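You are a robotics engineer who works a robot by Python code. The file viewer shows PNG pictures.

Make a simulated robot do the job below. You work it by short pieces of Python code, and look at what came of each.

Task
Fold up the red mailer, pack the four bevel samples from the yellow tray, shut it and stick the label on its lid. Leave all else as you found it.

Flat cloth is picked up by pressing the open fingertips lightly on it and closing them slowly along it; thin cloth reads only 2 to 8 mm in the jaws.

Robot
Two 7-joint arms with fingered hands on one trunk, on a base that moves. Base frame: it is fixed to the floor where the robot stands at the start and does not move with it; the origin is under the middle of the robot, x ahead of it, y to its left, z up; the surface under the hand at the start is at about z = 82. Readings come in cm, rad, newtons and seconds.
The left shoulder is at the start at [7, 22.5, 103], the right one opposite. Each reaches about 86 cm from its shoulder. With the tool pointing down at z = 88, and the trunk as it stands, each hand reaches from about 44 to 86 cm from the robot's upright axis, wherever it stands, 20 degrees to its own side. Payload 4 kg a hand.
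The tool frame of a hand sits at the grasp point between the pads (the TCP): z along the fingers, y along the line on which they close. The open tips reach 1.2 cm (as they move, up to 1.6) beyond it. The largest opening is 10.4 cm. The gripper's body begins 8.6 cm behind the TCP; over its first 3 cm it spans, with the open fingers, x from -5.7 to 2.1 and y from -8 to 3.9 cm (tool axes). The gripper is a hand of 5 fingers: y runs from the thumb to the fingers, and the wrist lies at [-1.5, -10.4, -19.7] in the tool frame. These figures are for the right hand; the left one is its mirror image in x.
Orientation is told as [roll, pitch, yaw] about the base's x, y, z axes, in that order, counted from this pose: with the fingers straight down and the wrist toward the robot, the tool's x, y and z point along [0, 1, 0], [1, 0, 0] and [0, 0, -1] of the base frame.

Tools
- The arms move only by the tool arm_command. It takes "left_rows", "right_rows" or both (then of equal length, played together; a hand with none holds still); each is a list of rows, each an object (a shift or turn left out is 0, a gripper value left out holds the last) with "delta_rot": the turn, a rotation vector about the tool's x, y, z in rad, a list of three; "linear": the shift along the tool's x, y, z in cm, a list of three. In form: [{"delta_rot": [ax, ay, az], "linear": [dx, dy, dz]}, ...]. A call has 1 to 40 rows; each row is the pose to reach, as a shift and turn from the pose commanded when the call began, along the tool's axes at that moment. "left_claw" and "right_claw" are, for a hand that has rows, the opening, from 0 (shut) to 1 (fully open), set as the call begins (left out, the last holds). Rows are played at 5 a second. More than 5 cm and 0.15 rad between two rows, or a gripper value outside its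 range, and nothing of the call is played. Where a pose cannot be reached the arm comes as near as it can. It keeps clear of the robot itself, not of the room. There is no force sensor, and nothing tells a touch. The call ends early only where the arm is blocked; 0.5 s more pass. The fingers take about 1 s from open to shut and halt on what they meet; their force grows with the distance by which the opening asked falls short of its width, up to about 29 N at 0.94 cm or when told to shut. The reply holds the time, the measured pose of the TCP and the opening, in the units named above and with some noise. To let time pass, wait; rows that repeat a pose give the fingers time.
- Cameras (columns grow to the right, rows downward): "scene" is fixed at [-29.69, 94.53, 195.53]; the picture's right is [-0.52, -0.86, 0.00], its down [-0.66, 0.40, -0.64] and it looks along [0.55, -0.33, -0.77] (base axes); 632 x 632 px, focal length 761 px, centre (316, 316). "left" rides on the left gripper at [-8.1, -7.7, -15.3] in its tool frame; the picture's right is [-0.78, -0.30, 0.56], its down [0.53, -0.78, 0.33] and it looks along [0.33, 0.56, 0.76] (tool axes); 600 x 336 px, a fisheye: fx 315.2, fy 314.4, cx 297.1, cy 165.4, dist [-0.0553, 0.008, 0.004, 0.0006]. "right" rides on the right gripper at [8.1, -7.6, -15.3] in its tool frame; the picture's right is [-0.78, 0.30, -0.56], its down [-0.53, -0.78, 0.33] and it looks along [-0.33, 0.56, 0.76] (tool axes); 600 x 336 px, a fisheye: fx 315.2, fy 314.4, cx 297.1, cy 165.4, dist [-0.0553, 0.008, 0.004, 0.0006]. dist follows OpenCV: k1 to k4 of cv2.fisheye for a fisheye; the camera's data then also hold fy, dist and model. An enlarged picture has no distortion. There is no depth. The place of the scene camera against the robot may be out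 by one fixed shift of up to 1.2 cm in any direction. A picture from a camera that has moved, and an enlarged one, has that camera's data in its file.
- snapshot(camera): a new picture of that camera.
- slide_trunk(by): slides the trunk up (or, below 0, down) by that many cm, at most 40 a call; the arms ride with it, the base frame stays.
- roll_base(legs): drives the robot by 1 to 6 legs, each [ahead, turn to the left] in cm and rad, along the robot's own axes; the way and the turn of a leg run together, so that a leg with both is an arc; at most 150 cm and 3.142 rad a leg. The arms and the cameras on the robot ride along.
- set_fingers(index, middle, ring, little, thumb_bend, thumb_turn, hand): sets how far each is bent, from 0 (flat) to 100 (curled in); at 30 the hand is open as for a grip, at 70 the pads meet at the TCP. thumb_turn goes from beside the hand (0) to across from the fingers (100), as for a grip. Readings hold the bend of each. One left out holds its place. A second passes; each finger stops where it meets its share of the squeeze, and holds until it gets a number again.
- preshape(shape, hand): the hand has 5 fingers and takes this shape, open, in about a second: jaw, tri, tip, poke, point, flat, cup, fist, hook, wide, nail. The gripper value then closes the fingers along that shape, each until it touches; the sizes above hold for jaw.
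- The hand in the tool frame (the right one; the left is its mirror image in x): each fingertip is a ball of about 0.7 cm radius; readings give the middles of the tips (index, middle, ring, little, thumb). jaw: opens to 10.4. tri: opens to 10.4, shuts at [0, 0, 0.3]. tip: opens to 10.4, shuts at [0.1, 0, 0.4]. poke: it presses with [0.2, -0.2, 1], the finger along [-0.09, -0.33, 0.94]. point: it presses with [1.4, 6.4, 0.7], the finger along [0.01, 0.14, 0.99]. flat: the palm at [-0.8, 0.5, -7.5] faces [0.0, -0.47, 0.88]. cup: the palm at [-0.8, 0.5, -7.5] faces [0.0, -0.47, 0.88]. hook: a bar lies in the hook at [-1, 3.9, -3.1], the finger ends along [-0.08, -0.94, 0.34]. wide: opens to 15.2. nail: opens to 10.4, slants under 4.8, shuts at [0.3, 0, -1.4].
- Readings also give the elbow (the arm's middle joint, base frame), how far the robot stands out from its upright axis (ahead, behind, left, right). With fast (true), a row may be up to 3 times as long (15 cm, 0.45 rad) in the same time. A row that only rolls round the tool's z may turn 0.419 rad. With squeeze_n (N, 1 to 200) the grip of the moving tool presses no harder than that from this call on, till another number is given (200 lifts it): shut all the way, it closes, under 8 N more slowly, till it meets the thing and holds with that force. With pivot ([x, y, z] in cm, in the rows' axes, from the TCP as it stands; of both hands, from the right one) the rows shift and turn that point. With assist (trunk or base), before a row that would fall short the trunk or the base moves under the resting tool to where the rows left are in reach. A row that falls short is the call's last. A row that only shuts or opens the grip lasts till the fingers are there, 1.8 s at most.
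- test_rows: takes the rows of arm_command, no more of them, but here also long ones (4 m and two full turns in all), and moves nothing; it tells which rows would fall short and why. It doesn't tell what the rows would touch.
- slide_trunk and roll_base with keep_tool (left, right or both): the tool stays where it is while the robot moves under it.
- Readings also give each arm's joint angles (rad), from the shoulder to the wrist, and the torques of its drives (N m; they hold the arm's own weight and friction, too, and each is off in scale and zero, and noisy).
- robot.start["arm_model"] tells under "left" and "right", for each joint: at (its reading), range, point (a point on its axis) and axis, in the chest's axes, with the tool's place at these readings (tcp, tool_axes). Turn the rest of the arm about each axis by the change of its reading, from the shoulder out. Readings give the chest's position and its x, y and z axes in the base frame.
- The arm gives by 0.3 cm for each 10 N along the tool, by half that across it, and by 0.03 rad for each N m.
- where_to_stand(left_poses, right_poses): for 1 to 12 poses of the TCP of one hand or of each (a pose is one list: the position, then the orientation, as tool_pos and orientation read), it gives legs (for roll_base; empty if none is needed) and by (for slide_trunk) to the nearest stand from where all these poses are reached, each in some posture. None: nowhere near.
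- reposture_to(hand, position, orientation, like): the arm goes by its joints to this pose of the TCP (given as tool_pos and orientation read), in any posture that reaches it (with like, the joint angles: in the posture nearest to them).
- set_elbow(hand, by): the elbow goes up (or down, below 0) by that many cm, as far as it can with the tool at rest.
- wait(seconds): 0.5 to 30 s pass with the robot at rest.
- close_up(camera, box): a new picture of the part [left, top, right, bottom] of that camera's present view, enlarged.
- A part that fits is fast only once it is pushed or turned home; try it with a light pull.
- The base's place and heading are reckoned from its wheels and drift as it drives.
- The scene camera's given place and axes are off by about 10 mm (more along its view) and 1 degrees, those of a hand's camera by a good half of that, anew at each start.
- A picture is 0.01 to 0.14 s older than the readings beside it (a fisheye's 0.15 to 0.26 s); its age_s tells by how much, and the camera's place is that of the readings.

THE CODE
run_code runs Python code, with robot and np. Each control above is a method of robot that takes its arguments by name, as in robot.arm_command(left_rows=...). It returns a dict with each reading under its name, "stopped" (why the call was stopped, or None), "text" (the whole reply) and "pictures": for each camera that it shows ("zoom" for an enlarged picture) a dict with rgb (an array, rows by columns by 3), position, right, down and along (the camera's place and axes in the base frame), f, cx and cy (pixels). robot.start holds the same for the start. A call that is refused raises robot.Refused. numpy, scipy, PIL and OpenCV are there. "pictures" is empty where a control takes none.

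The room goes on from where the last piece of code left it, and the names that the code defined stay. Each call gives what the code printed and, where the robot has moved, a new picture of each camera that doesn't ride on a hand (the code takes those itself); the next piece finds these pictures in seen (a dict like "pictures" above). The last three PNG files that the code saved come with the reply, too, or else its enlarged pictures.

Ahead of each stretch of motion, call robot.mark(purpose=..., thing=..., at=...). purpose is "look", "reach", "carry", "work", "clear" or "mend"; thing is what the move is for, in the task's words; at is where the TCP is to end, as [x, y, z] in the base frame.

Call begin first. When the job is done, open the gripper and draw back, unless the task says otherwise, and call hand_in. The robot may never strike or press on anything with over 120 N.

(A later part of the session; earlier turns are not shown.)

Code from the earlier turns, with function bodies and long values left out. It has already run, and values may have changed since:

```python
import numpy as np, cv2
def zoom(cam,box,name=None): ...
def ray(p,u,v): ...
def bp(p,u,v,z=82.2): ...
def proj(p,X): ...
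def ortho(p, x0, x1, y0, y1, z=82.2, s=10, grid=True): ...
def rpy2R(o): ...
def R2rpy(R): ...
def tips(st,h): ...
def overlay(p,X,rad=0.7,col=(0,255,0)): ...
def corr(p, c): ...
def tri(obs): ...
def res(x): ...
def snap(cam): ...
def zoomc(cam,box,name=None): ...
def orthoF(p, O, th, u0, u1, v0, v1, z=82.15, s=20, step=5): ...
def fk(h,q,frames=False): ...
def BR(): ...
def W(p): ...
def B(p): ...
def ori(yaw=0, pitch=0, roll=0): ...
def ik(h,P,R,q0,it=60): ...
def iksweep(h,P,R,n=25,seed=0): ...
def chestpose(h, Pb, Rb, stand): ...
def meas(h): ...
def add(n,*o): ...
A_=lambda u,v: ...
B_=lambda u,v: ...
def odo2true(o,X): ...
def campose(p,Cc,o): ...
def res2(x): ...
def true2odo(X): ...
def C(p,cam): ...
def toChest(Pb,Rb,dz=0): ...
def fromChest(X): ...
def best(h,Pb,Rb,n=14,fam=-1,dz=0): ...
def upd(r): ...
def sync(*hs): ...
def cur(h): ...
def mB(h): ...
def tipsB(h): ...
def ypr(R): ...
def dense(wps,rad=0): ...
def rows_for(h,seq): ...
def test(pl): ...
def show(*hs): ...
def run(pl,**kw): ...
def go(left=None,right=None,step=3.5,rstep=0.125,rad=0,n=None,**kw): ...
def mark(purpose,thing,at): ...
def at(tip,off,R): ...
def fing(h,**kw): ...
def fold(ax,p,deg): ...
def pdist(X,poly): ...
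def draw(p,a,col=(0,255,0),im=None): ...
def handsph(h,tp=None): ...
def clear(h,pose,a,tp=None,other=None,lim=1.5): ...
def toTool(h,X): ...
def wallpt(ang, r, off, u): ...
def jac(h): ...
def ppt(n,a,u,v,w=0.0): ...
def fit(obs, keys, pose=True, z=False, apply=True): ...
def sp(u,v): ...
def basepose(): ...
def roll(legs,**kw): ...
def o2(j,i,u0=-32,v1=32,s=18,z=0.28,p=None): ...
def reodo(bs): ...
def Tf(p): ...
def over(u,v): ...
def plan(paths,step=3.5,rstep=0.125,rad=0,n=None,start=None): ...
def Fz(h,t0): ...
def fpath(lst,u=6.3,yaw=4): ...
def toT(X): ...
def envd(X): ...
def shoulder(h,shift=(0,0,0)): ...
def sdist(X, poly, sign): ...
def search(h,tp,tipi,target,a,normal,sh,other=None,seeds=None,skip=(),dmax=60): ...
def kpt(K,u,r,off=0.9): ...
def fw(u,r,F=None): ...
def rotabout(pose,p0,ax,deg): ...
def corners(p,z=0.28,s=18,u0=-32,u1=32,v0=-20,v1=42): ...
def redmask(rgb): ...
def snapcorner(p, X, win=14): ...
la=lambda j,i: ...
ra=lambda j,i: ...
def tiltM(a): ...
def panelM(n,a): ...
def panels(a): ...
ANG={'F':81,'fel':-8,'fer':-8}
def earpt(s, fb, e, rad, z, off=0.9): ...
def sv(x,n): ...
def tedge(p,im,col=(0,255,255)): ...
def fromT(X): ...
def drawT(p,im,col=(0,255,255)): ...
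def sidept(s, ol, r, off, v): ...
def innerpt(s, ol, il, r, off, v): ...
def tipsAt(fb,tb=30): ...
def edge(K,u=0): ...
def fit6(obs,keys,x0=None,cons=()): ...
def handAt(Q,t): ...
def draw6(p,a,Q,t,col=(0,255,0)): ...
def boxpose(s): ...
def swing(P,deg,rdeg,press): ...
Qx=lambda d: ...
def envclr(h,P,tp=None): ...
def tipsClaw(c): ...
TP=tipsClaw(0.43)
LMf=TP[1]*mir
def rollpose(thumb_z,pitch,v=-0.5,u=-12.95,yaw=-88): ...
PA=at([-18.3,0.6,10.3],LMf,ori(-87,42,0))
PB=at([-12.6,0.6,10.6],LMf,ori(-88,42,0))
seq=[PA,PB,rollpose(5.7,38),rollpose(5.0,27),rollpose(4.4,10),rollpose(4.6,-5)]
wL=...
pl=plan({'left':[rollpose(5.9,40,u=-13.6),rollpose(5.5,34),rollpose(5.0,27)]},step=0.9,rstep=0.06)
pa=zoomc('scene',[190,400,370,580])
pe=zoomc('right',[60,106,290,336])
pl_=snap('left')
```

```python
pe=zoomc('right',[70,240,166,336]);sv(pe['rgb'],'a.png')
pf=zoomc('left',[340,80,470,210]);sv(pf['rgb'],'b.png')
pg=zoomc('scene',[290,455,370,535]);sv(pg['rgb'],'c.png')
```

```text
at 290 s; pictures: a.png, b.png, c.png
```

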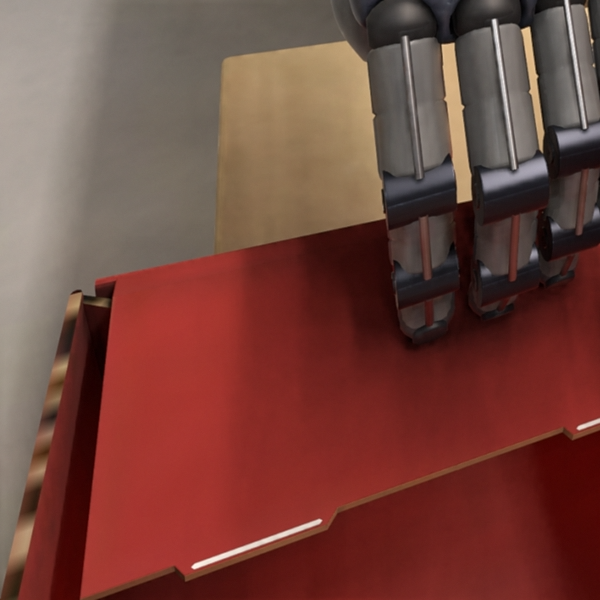

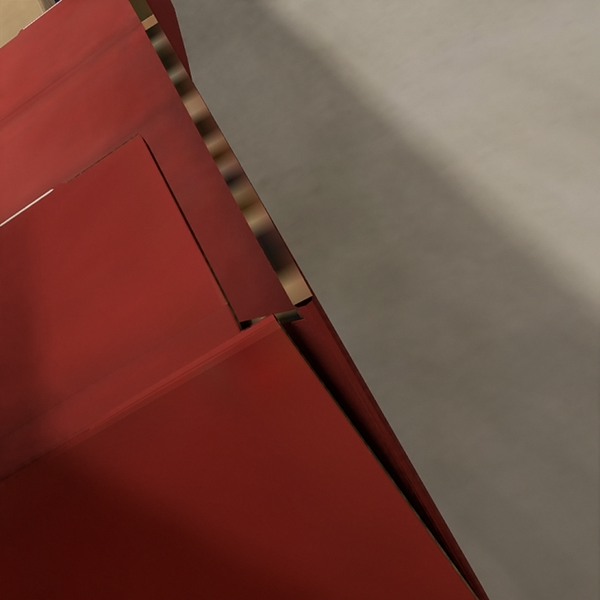

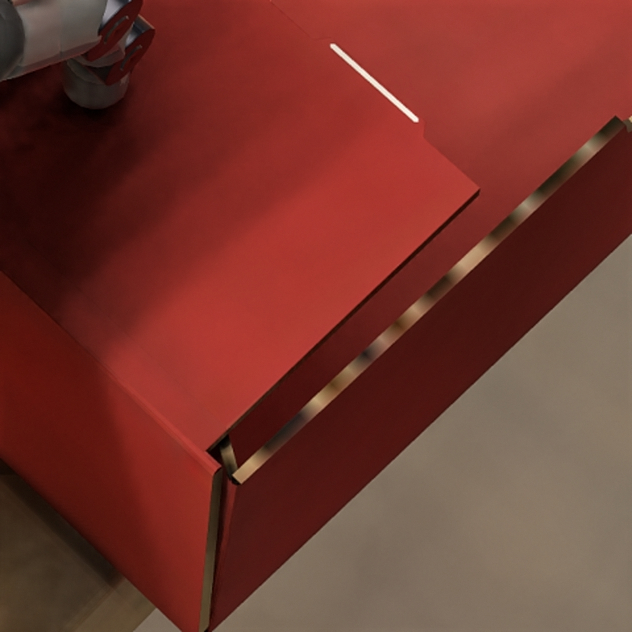

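```python
mark('mend','red mailer left inner wall',rollpose(6.0,35)[0])
go(left=[rollpose(6.1,36,u=-13.2)],n=4)
pe=zoomc('right',[70,240,166,336]);sv(pe['rgb'],'a.png')
pf=zoomc('right',[60,106,290,336]);sv(pf['rgb'],'b.png')
pg=zoomc('scene',[290,455,370,535]);sv(pg['rgb'],'c.png')
show('left')
```

```text
left TCP [-11.16  -0.42   8.2 ] ypr [-87.8  35.7   0.4] err [-0.11  0.01  0.1 ] [0.4 0.3 0.2] open 4.5 bend [53.0, 53.0, 52.0, 53.0, 52.0, 100.0]
   q [0.195, 0.813, -0.415, 1.672, 2.08, -1.157, -1.489] tau [8.51, 6.45, 5.0, 4.94, 1.06, -0.09, 0.05] elbow [-41. -29.  21.]
   tips [[-8.65, -0.92, 9.64], [-8.63, 0.71, 9.53], [-8.74, 2.51, 9.95], [-9.41, 3.99, 11.08], [-13.56, -0.58, 6.16]]
at 291 s; pictures: scene, a.png, b.png, c.png
```

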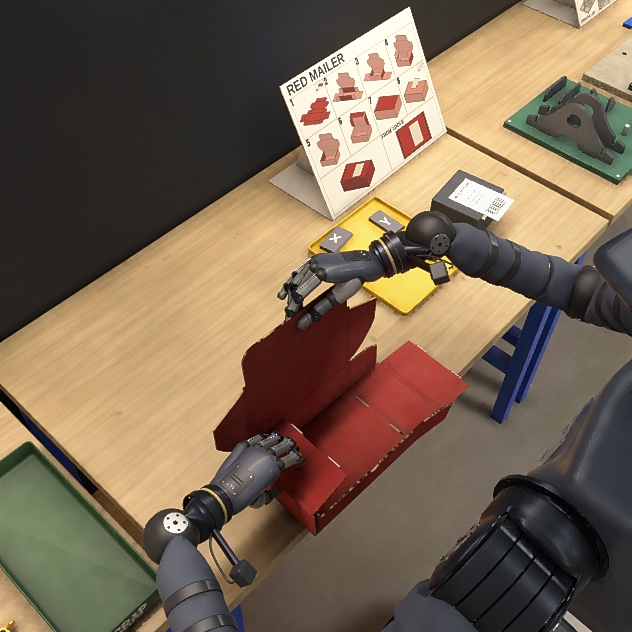

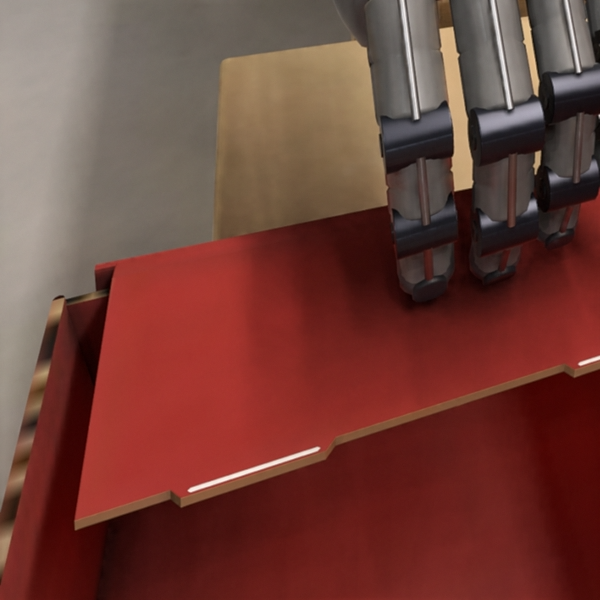

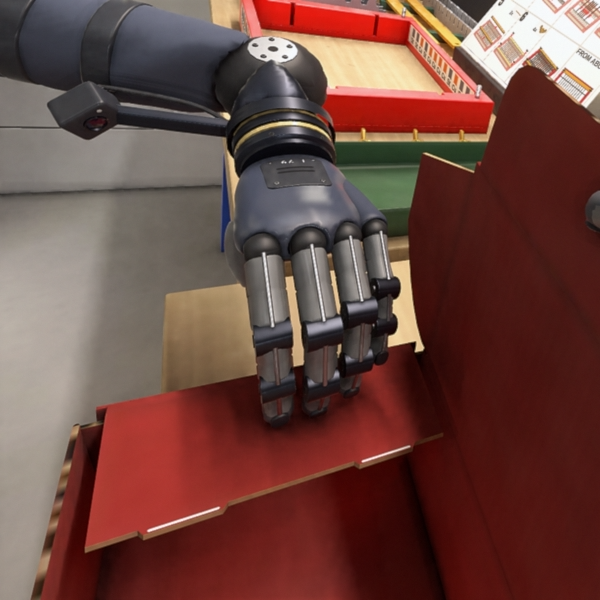

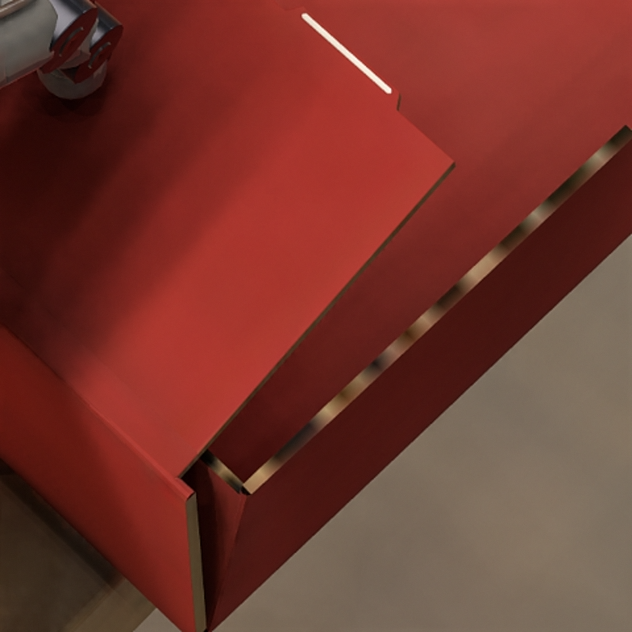

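```python
mark('work','red mailer left inner wall',rollpose(4.4,10)[0])
go(left=[rollpose(5.2,28,u=-13.35),rollpose(4.7,19,u=-13.25)],step=0.6,rstep=0.05)
pe=zoomc('right',[60,106,290,336]);sv(pe['rgb'],'a.png')
pf=snap('left');sv(pf['rgb'],'b.png')
pg=zoomc('scene',[270,440,370,540]);sv(pg['rgb'],'c.png')
show('left')
```

```text
left TCP [-10.7   -0.17   6.16] ypr [-87.7  19.    0.4] err [-0.09  0.24  0.18] [ 0.4 -0.   0.3] open 4.41 bend [52.0, 53.0, 52.0, 53.0, 52.0, 100.0]
   q [0.319, 0.857, -0.572, 1.785, 1.765, -1.089, -1.204] tau [8.34, 7.31, 4.64, 3.74, 0.19, 0.16, 0.1] elbow [-42. -26.  23.]
   tips [[-7.84, -0.67, 6.73], [-7.9, 0.98, 6.7], [-7.9, 2.79, 7.11], [-8.22, 4.28, 8.38], [-13.58, -0.36, 4.9]]
at 293 s; pictures: scene, a.png, b.png, c.png
```

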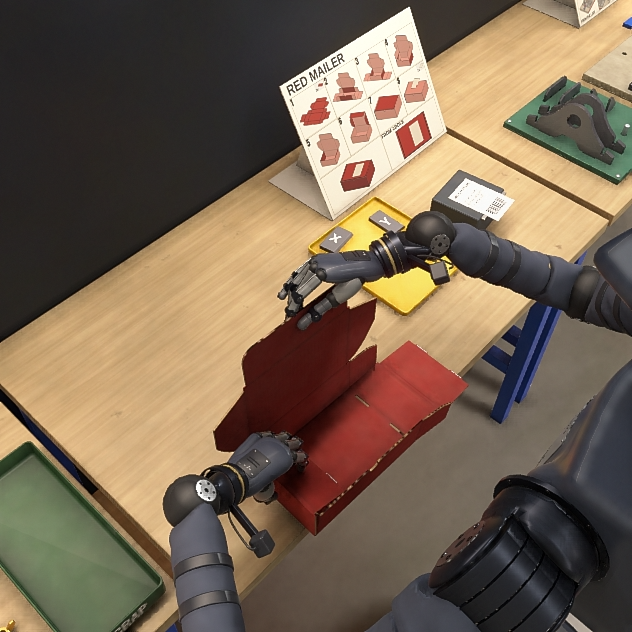

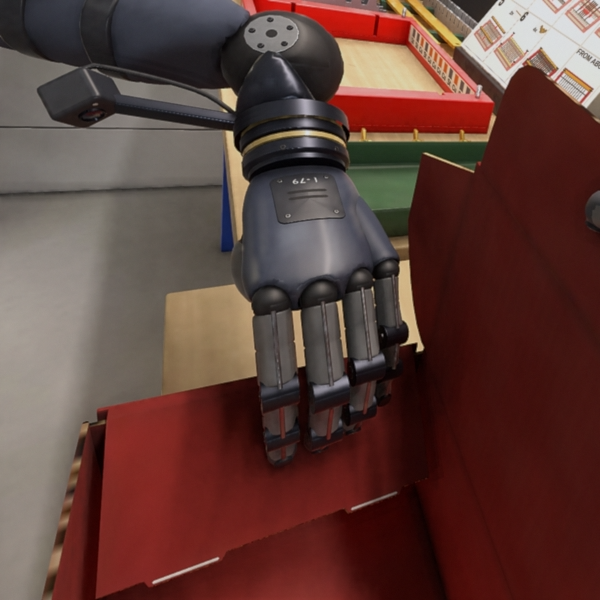

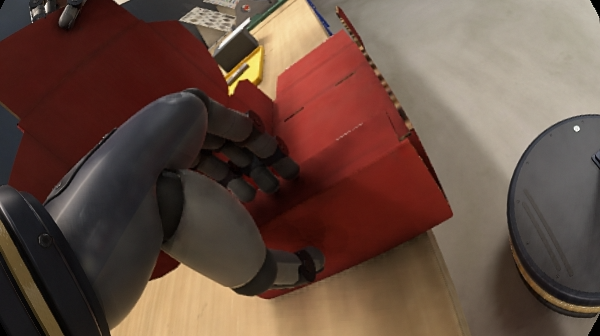

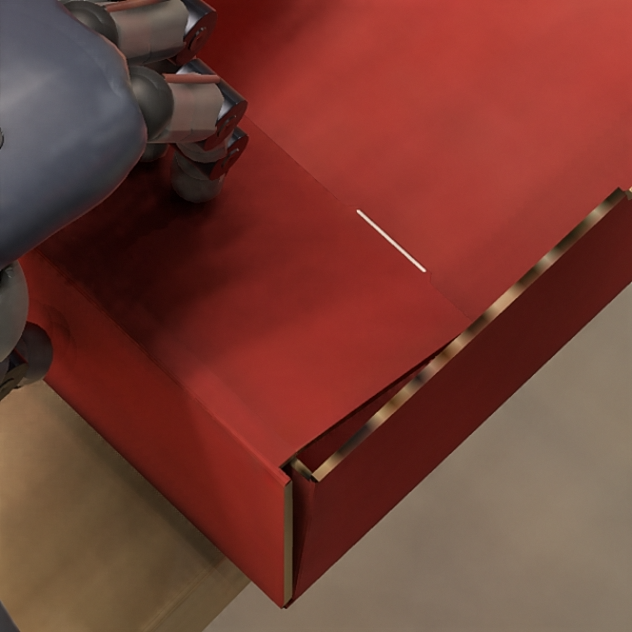

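```python
go(left=[rollpose(4.3,8,u=-13.1),rollpose(4.3,-3,u=-13.0)],step=0.6,rstep=0.05)
pe=zoomc('right',[60,106,290,336]);sv(pe['rgb'],'a.png')
pf=snap('left');sv(pf['rgb'],'b.png')
pg=zoomc('scene',[270,440,370,540]);sv(pg['rgb'],'c.png')
show('left','right')
```

```text
left TCP [-10.22  -0.22   4.59] ypr [-87.7  -3.2   0.2] err [-0.14  0.18  0.09] [0.2 0.2 0.3] open 4.56 bend [53.0, 53.0, 52.0, 53.0, 52.0, 100.0]
   q [0.515, 0.799, -0.785, 1.88, 1.326, -1.232, -0.796] tau [9.92, 4.96, 5.58, 3.58, 0.01, 0.37, 0.01] elbow [-40. -22.  23.]
   tips [[-7.25, -0.68, 4.14], [-7.43, 0.93, 4.01], [-7.28, 2.75, 4.36], [-7.11, 4.26, 5.63], [-13.36, -0.43, 4.52]]
right TCP [ 1.74  7.65 26.45] ypr [60.8 37.7 21.7] err [ 0.01 -0.12  0.45] [ 0.2  0.5 -0.1] open 0.0 bend [52.0, 71.0, 68.0, 48.0, 70.0, 100.0]
   q [0.665, 0.487, -0.665, 1.916, 1.297, -0.81, 0.005] tau [11.52, 1.51, 2.65, 3.08, 0.13, -0.14, -0.03] elbow [ 42. -17.  21.]
   tips [[-0.58, 9.02, 28.12], [1.91, 8.64, 25.7], [2.31, 10.43, 25.94], [2.27, 13.24, 27.92], [0.85, 7.67, 27.41]]
at 295 s; pictures: scene, a.png, b.png, c.png
```

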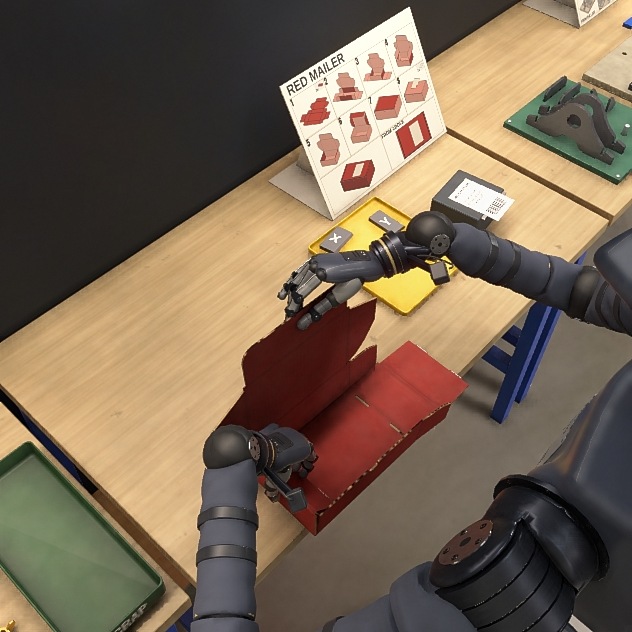

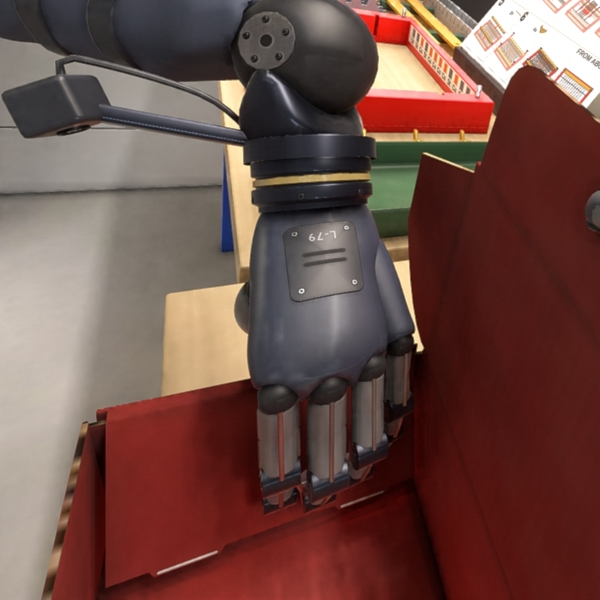

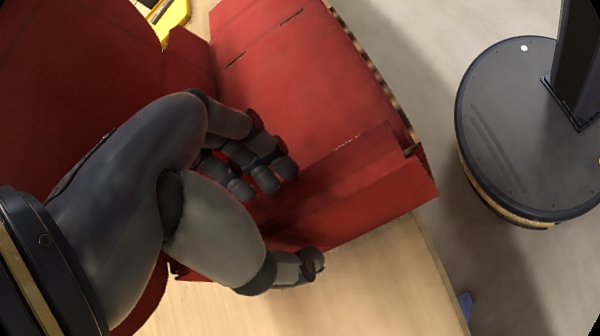

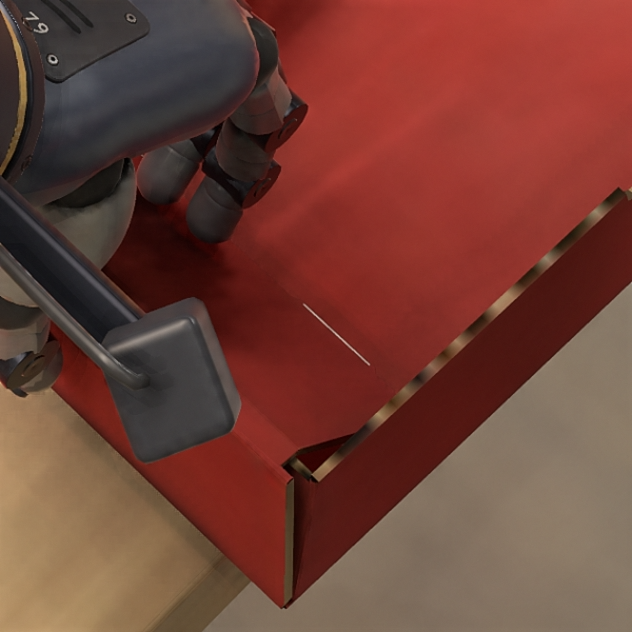

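```python
Pc=(np.array([-11.55,-0.5,4.1]),ori(-90,0,0))
mark('work','red mailer left inner wall',Pc[0])
c0=cur('left')
r=run({'left':[((c0[0]+Pc[0])/2,ori(-89,-1.5,0)),Pc,Pc,Pc,Pc,Pc,Pc]},left_claw=0,squeeze_n=7)
print(r['text'][:300])
pe=zoomc('right',[60,106,290,336]);sv(pe['rgb'],'a.png')
pf=snap('left');sv(pf['rgb'],'b.png')
pg=zoomc('scene',[270,440,370,540]);sv(pg['rgb'],'c.png')
show('left','right')
```

```text
time_s: 297.3
left_tool_pos: [19.97, 69.76, 86.13]
left_orientation: [0.003, 0.003, -1.284]
left_opening: 3.29
left_shape: jaw
left_bend: [52.0, 51.0, 53.0, 58.0, 64.0, 100.0]
left_fingertips: [[-0.58, 3.03, 0.48], [1.1, 3.14, 0.43], [2.79, 2.96, 0.0], [4.19, 2.45, -1.19], [-0.04, -1.51, 0.3]]
left_
left TCP [-11.75  -0.27   4.28] ypr [-89.6  -0.2   0.2] err [-0.2   0.23  0.18] [0.2 0.2 0.4] open 3.29 bend [52.0, 51.0, 53.0, 58.0, 64.0, 100.0]
   q [0.497, 0.848, -0.773, 1.85, 1.431, -1.196, -0.918] tau [10.65, 6.32, 6.09, 3.41, 0.26, 0.3, 0.06] elbow [-42. -23.  24.]
   tips [[-8.72, -0.83, 3.79], [-8.62, 0.85, 3.84], [-8.81, 2.54, 4.28], [-9.32, 3.93, 5.48], [-13.26, -0.32, 3.98]]
right TCP [ 1.49  7.51 26.6 ] ypr [60.8 37.7 21.7] err [-0.24 -0.25  0.6 ] [ 0.2  0.5 -0.1] open 0.0 bend [51.0, 71.0, 68.0, 48.0, 70.0, 100.0]
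   q [0.667, 0.485, -0.667, 1.916, 1.295, -0.81, 0.009] tau [11.01, 3.37, 3.36, 2.84, -0.12, -0.19, -0.08] elbow [ 42. -17.  21.]
   tips [[-0.84, 8.88, 28.27], [1.65, 8.51, 25.85], [2.05, 10.29, 26.09], [2.01, 13.1, 28.07], [0.59, 7.54, 27.56]]
at 297 s; pictures: scene, a.png, b.png, c.png
```

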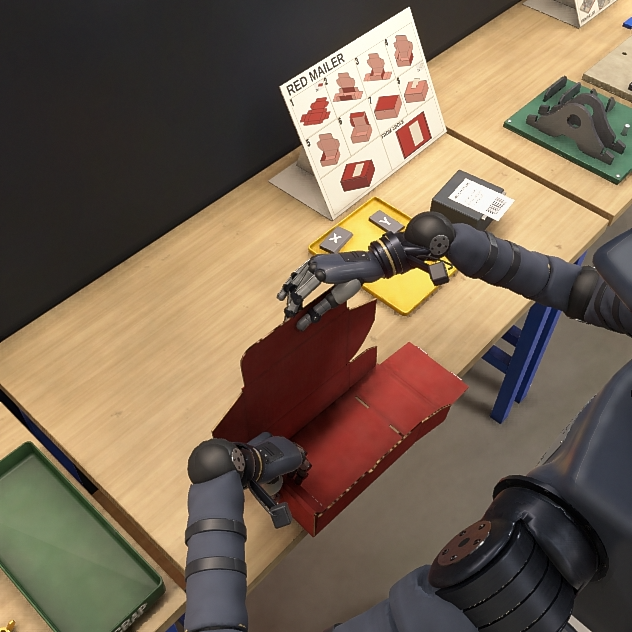

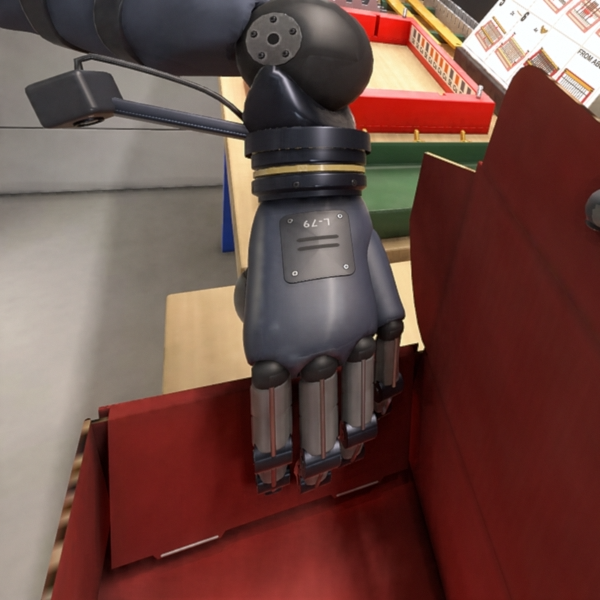

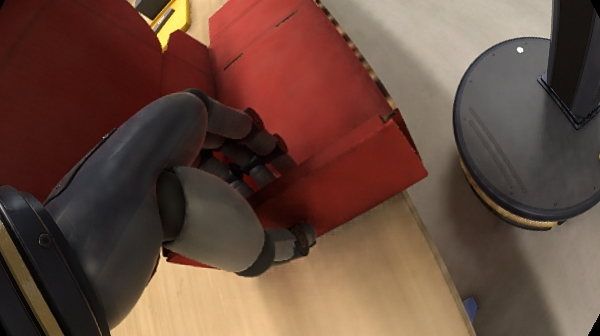

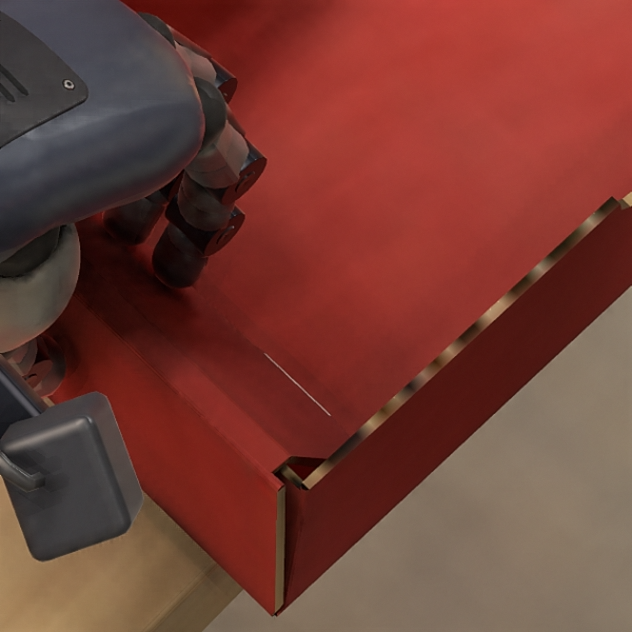

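```python
r=run({'left':[Pc]*6},left_claw=0,squeeze_n=25)
print(r['text'][:200]); print([k for k in r.keys()])
pe=zoomc('right',[60,106,290,336]);sv(pe['rgb'],'a.png')
pf=snap('left');sv(pf['rgb'],'b.png')
pg=zoomc('scene',[270,440,370,540]);sv(pg['rgb'],'c.png')
show('left','right')
```

```text
time_s: 298.6
left_tool_pos: [19.92, 69.93, 86.08]
left_orientation: [0.003, 0.005, -1.284]
left_opening: 2.48
left_shape: jaw
left_bend: [58.0, 57.0, 58.0, 59.0, 64.0, 100.0]
left_fingertips: [[-0.57
['stopped', 'text', 'time_s', 'left_tool_pos', 'left_orientation', 'left_opening', 'left_shape', 'left_bend', 'left_fingertips', 'left_joint angles', 'left_joint torques', 'left_elbow', 'right_tool_pos', 'right_orientation', 'right_opening', 'right_shape', 'right_bend', 'right_fingertips', 'right_joint angles', 'right_joint torques', 'right_elbow', "left joints allow a turn about the tool's z of", 'trunk travel left (down, up)', 'robot x, y, heading', 'stands out', 'chest position', 'chest axes', 'pictures']
left TCP [-11.93  -0.27   4.23] ypr [-89.6  -0.3   0.2] err [-0.38  0.23  0.13] [0.2 0.3 0.4] open 2.48 bend [58.0, 57.0, 58.0, 59.0, 64.0, 100.0]
   q [0.494, 0.85, -0.771, 1.848, 1.433, -1.194, -0.923] tau [11.33, 3.67, 6.05, 4.89, 1.04, 0.87, 0.16] elbow [-41. -23.  24.]
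   tips [[-9.49, -0.83, 3.87], [-9.53, 0.8, 3.94], [-9.51, 2.42, 4.15], [-9.62, 3.98, 5.5], [-12.7, -0.28, 4.13]]
right TCP [ 1.86  7.72 26.51] ypr [61.1 37.7 21.6] err [ 0.13 -0.04  0.51] [0.3 0.5 0.2] open 0.0 bend [52.0, 71.0, 68.0, 48.0, 70.0, 100.0]
   q [0.667, 0.487, -0.665, 1.916, 1.3, -0.81, 0.003] tau [10.98, 1.31, 3.09, 2.96, 0.15, -0.08, 0.02] elbow [ 42. -17.  21.]
   tips [[-0.47, 9.08, 28.19], [2.02, 8.72, 25.76], [2.41, 10.5, 26.0], [2.36, 13.31, 27.99], [0.96, 7.74, 27.47]]
at 299 s; pictures: scene, a.png, b.png, c.png
```

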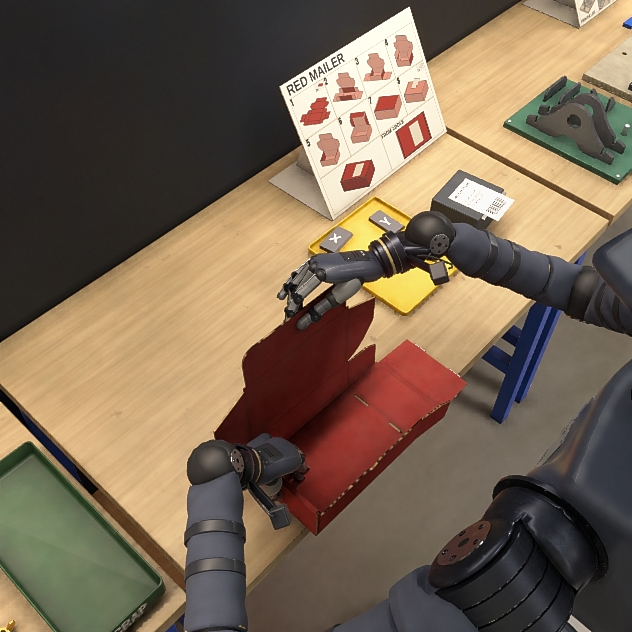

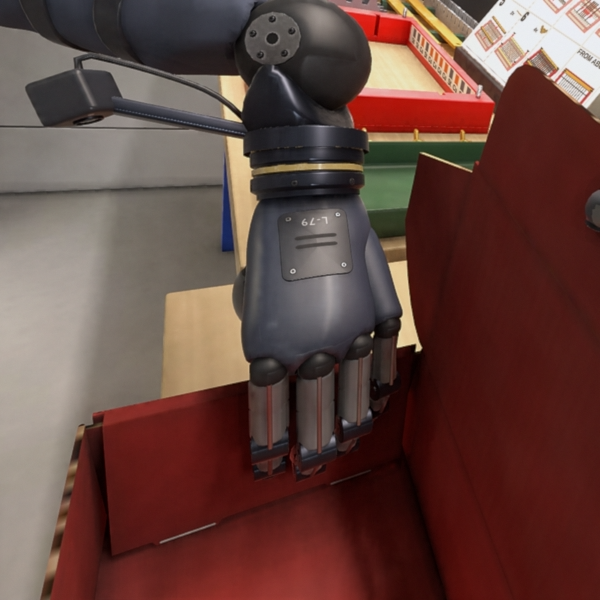

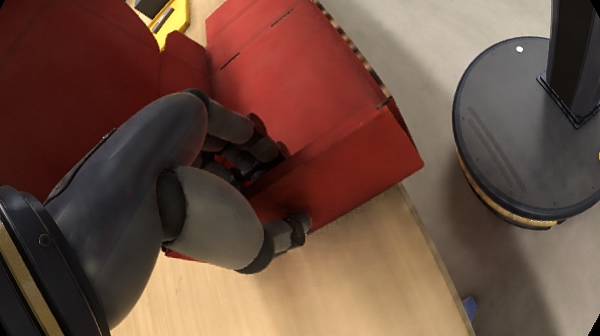

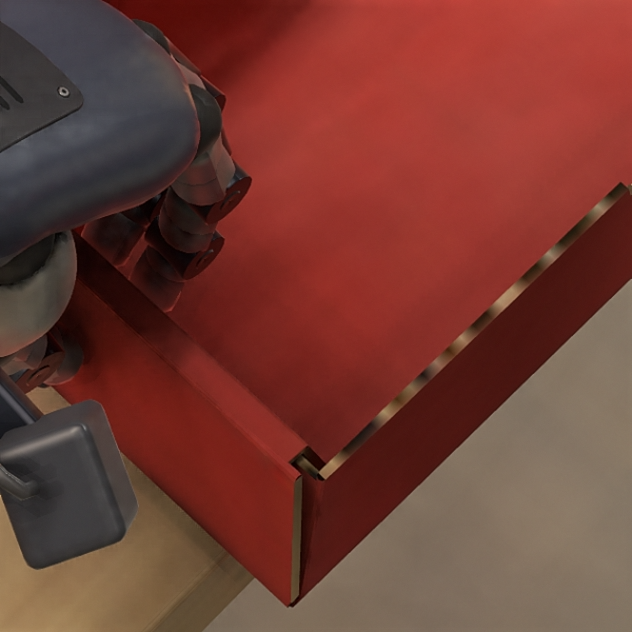

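```python
pe=zoomc('right',[85,245,165,325]);sv(pe['rgb'],'a.png')
pf=zoomc('left',[355,75,425,145]);sv(pf['rgb'],'b.png')
pg=zoomc('scene',[300,495,340,535]);sv(pg['rgb'],'c.png')
```

```text
at 299 s; pictures: a.png, b.png, c.png
```

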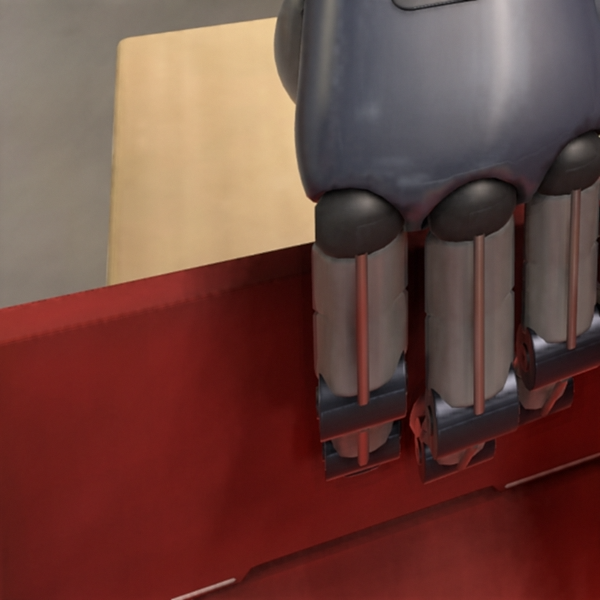

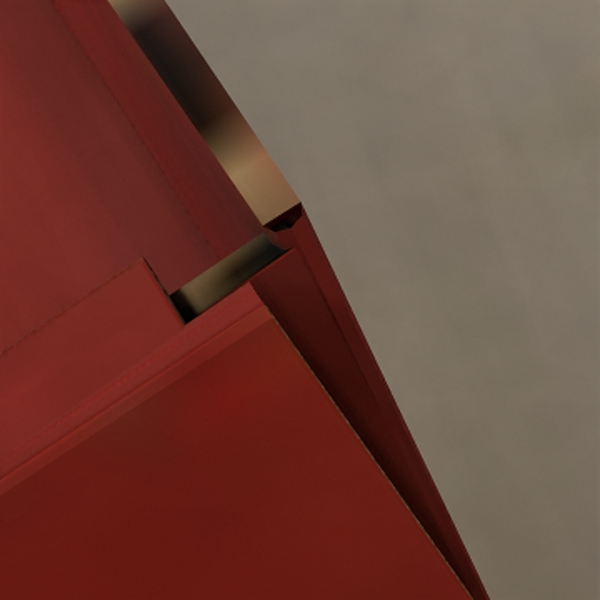

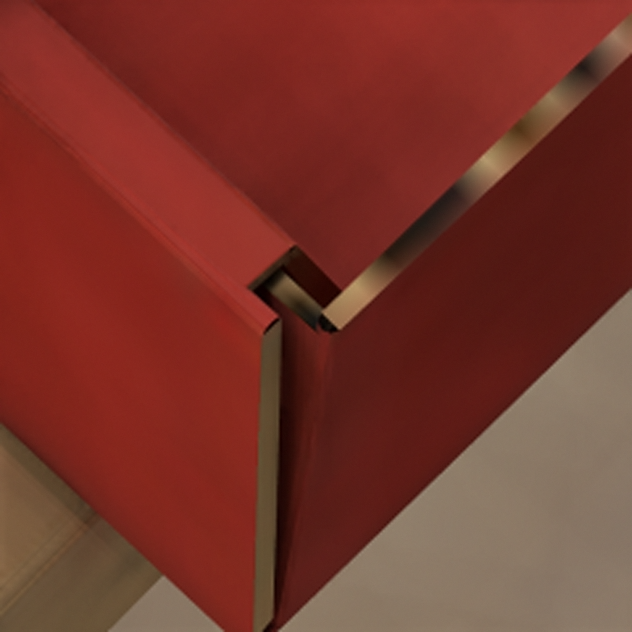

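```python
Pc=(np.array([-11.2,-0.5,2.2]),ori(-90,0,0))
mark('work','red mailer left inner wall',Pc[0])
go(left=[Pc],n=4,left_claw=0.33)
r=run({'left':[Pc]*5},left_claw=0,squeeze_n=200)
print(r['text'][:60])
pe=zoomc('right',[60,106,290,336]);sv(pe['rgb'],'a.png')
pf=snap('left');sv(pf['rgb'],'b.png')
pg=zoomc('scene',[270,440,370,540]);sv(pg['rgb'],'c.png')
show('left','right')
```

```text
time_s: 301.8
left_tool_pos: [19.79, 69.51, 84.05]
left_orie
left TCP [-11.56  -0.51   2.2 ] ypr [-89.5  -0.5   0.1] err [-0.36 -0.01  0.  ] [0.1 0.5 0.5] open 1.72 bend [64.0, 65.0, 65.0, 63.0, 67.0, 100.0]
   q [0.471, 0.829, -0.789, 1.819, 1.403, -1.164, -0.942] tau [11.34, 2.59, 5.8, 5.95, 1.34, 1.03, 0.08] elbow [-41. -23.  23.]
   tips [[-9.97, -1.15, 1.88], [-9.95, 0.61, 1.99], [-10.04, 2.13, 2.29], [-9.62, 3.76, 3.46], [-11.78, -0.72, 2.17]]
right TCP [ 1.8   7.55 26.52] ypr [61.  37.6 21.4] err [ 0.07 -0.21  0.52] [0.4 0.4 0.2] open 0.0 bend [52.0, 71.0, 68.0, 48.0, 70.0, 100.0]
   q [0.668, 0.489, -0.663, 1.915, 1.307, -0.812, -0.003] tau [10.92, 1.08, 1.37, 2.67, 0.12, -0.2, 0.09] elbow [ 42. -18.  21.]
   tips [[-0.6, 8.79, 28.19], [1.93, 8.7, 25.88], [2.36, 10.33, 26.02], [2.3, 13.14, 28.01], [0.84, 7.52, 27.55]]
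at 302 s; pictures: scene, a.png, b.png, c.png
```

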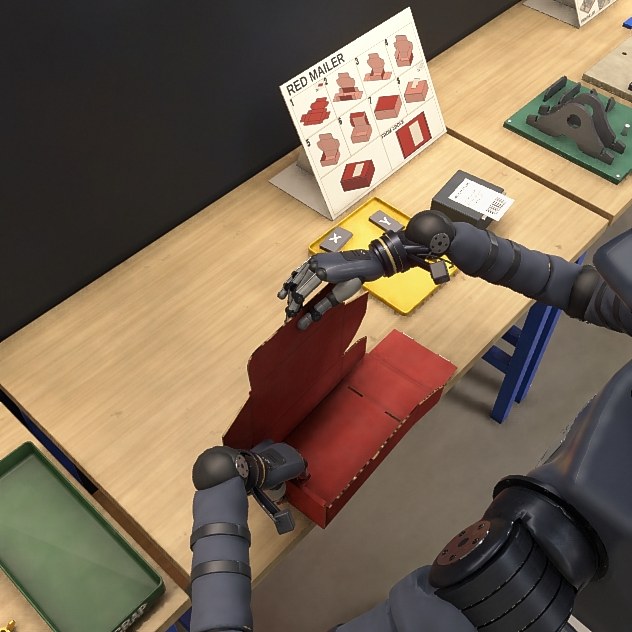

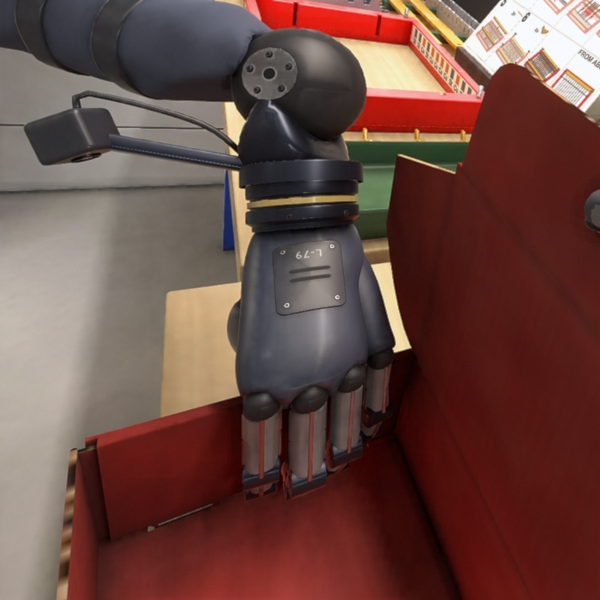

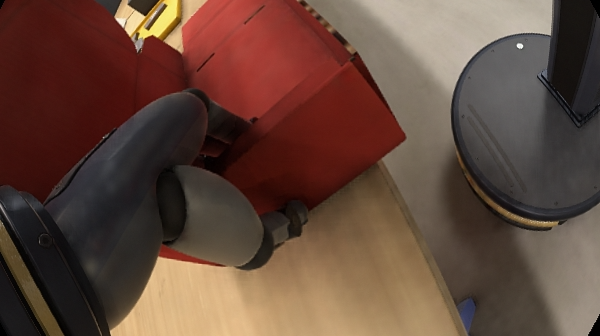

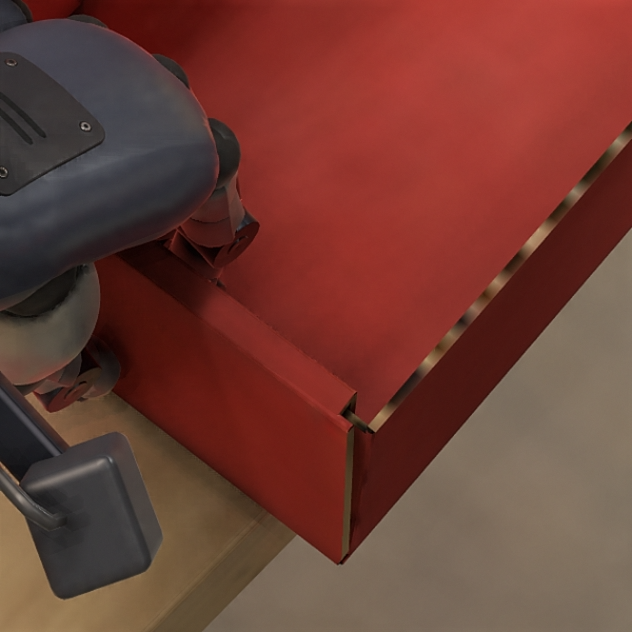

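```python
pe=zoomc('right',[85,265,155,335]);sv(pe['rgb'],'a.png')
pf=zoomc('right',[140,230,240,330]);sv(pf['rgb'],'b.png')
pg=zoomc('scene',[280,300,480,540]);sv(pg['rgb'],'c.png')
```

```text
at 302 s; pictures: a.png, b.png, c.png
```

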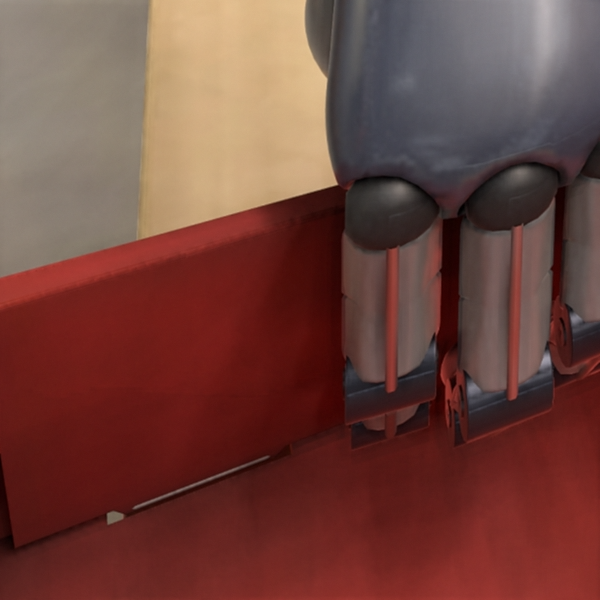

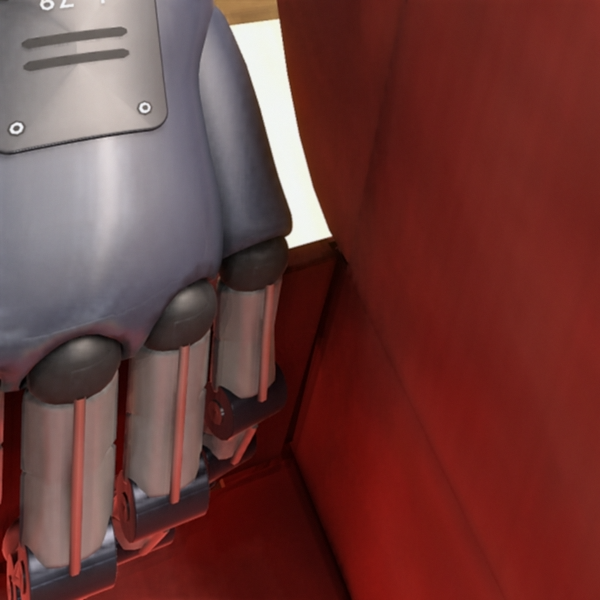

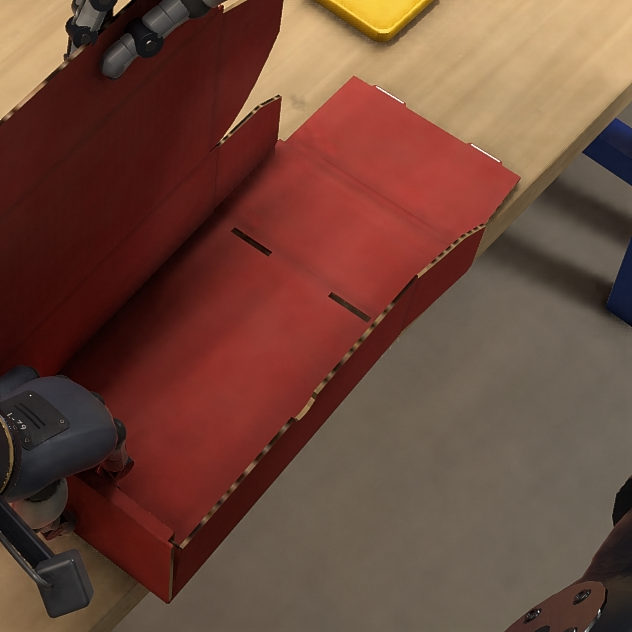

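```python
cl=cur('left');cr=cur('right')
mark('clear','red mailer lid',cr[0]+[3,0,7])
run({'left':[(cl[0]+[0,0,-0.25],cl[1])]+[(cl[0]+[0,0,-0.5],cl[1])]*3,'right':[(cr[0]+[0,0,0.4],cr[1])]*4},right_claw=0.7)
show('left','right')
pe=zoomc('right',[60,106,290,336]);sv(pe['rgb'],'a.png')
pa=zoomc('scene',[190,260,490,560]);sv(draw(pa,ANG),'b.png')
```

```text
left TCP [-11.21  -0.44   2.02] ypr [-89.6  -0.1   0.2] err [-0.01  0.06  0.32] [0.2 0.1 0.4] open 1.66 bend [64.0, 65.0, 65.0, 64.0, 74.0, 100.0]
   q [0.471, 0.824, -0.791, 1.813, 1.405, -1.161, -0.948] tau [9.19, 4.54, 4.93, 3.37, 0.13, 0.62, -0.04] elbow [-41. -23.  23.]
   tips [[-9.62, -1.07, 1.7], [-9.6, 0.69, 1.82], [-9.69, 2.2, 2.13], [-9.56, 3.8, 3.19], [-11.43, -0.64, 1.99]]
right TCP [ 1.66  7.58 26.55] ypr [60.6 37.  21.7] err [-0.07 -0.19  0.15] [-0.1 -0.   0. ] open 7.4 bend [38.0, 42.0, 42.0, 32.0, 43.0, 99.0]
   q [0.672, 0.485, -0.668, 1.918, 1.29, -0.82, 0.021] tau [13.9, 0.96, 5.87, 3.75, 0.2, 1.11, 0.05] elbow [ 42. -17.  21.]
   tips [[-1.77, 9.98, 29.21], [-0.62, 11.02, 28.2], [0.35, 12.4, 27.99], [1.46, 14.15, 29.44], [4.17, 4.94, 23.84]]
at 304 s; pictures: scene, a.png, b.png
```

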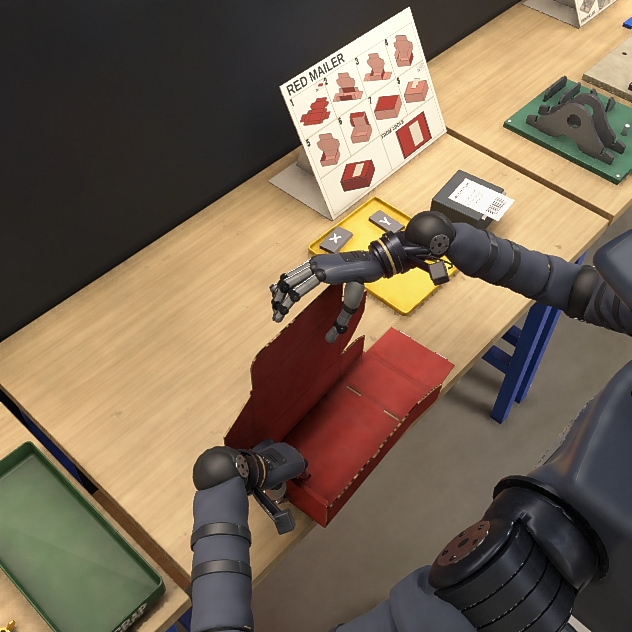

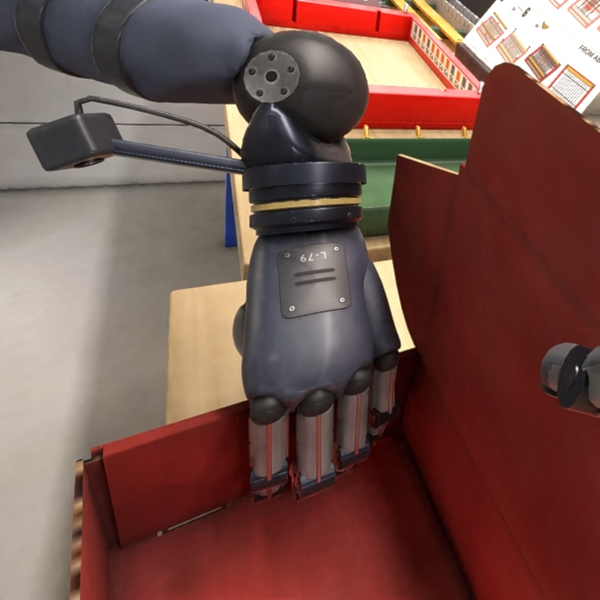

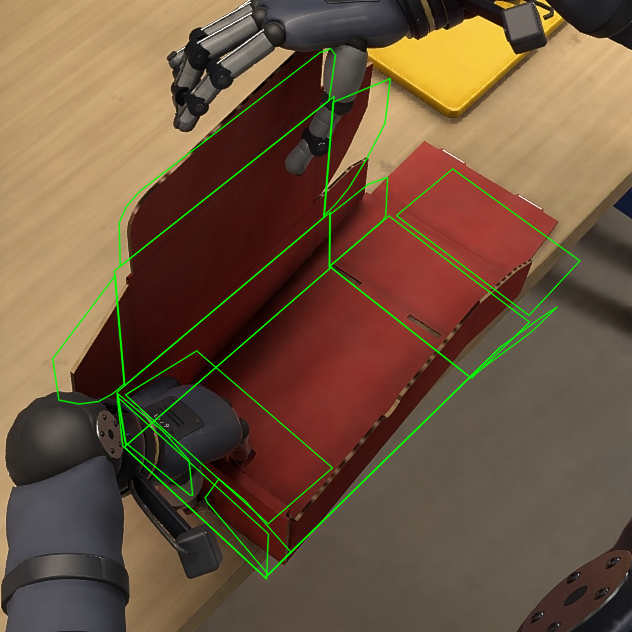

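```python
pb=zoomc('scene',[290,270,470,450]);sv(pb['rgb'],'b.png')
pa=zoomc('scene',[205,350,385,530]);sv(pa['rgb'],'a.png')
```

```text
at 304 s; pictures: b.png, a.png
```

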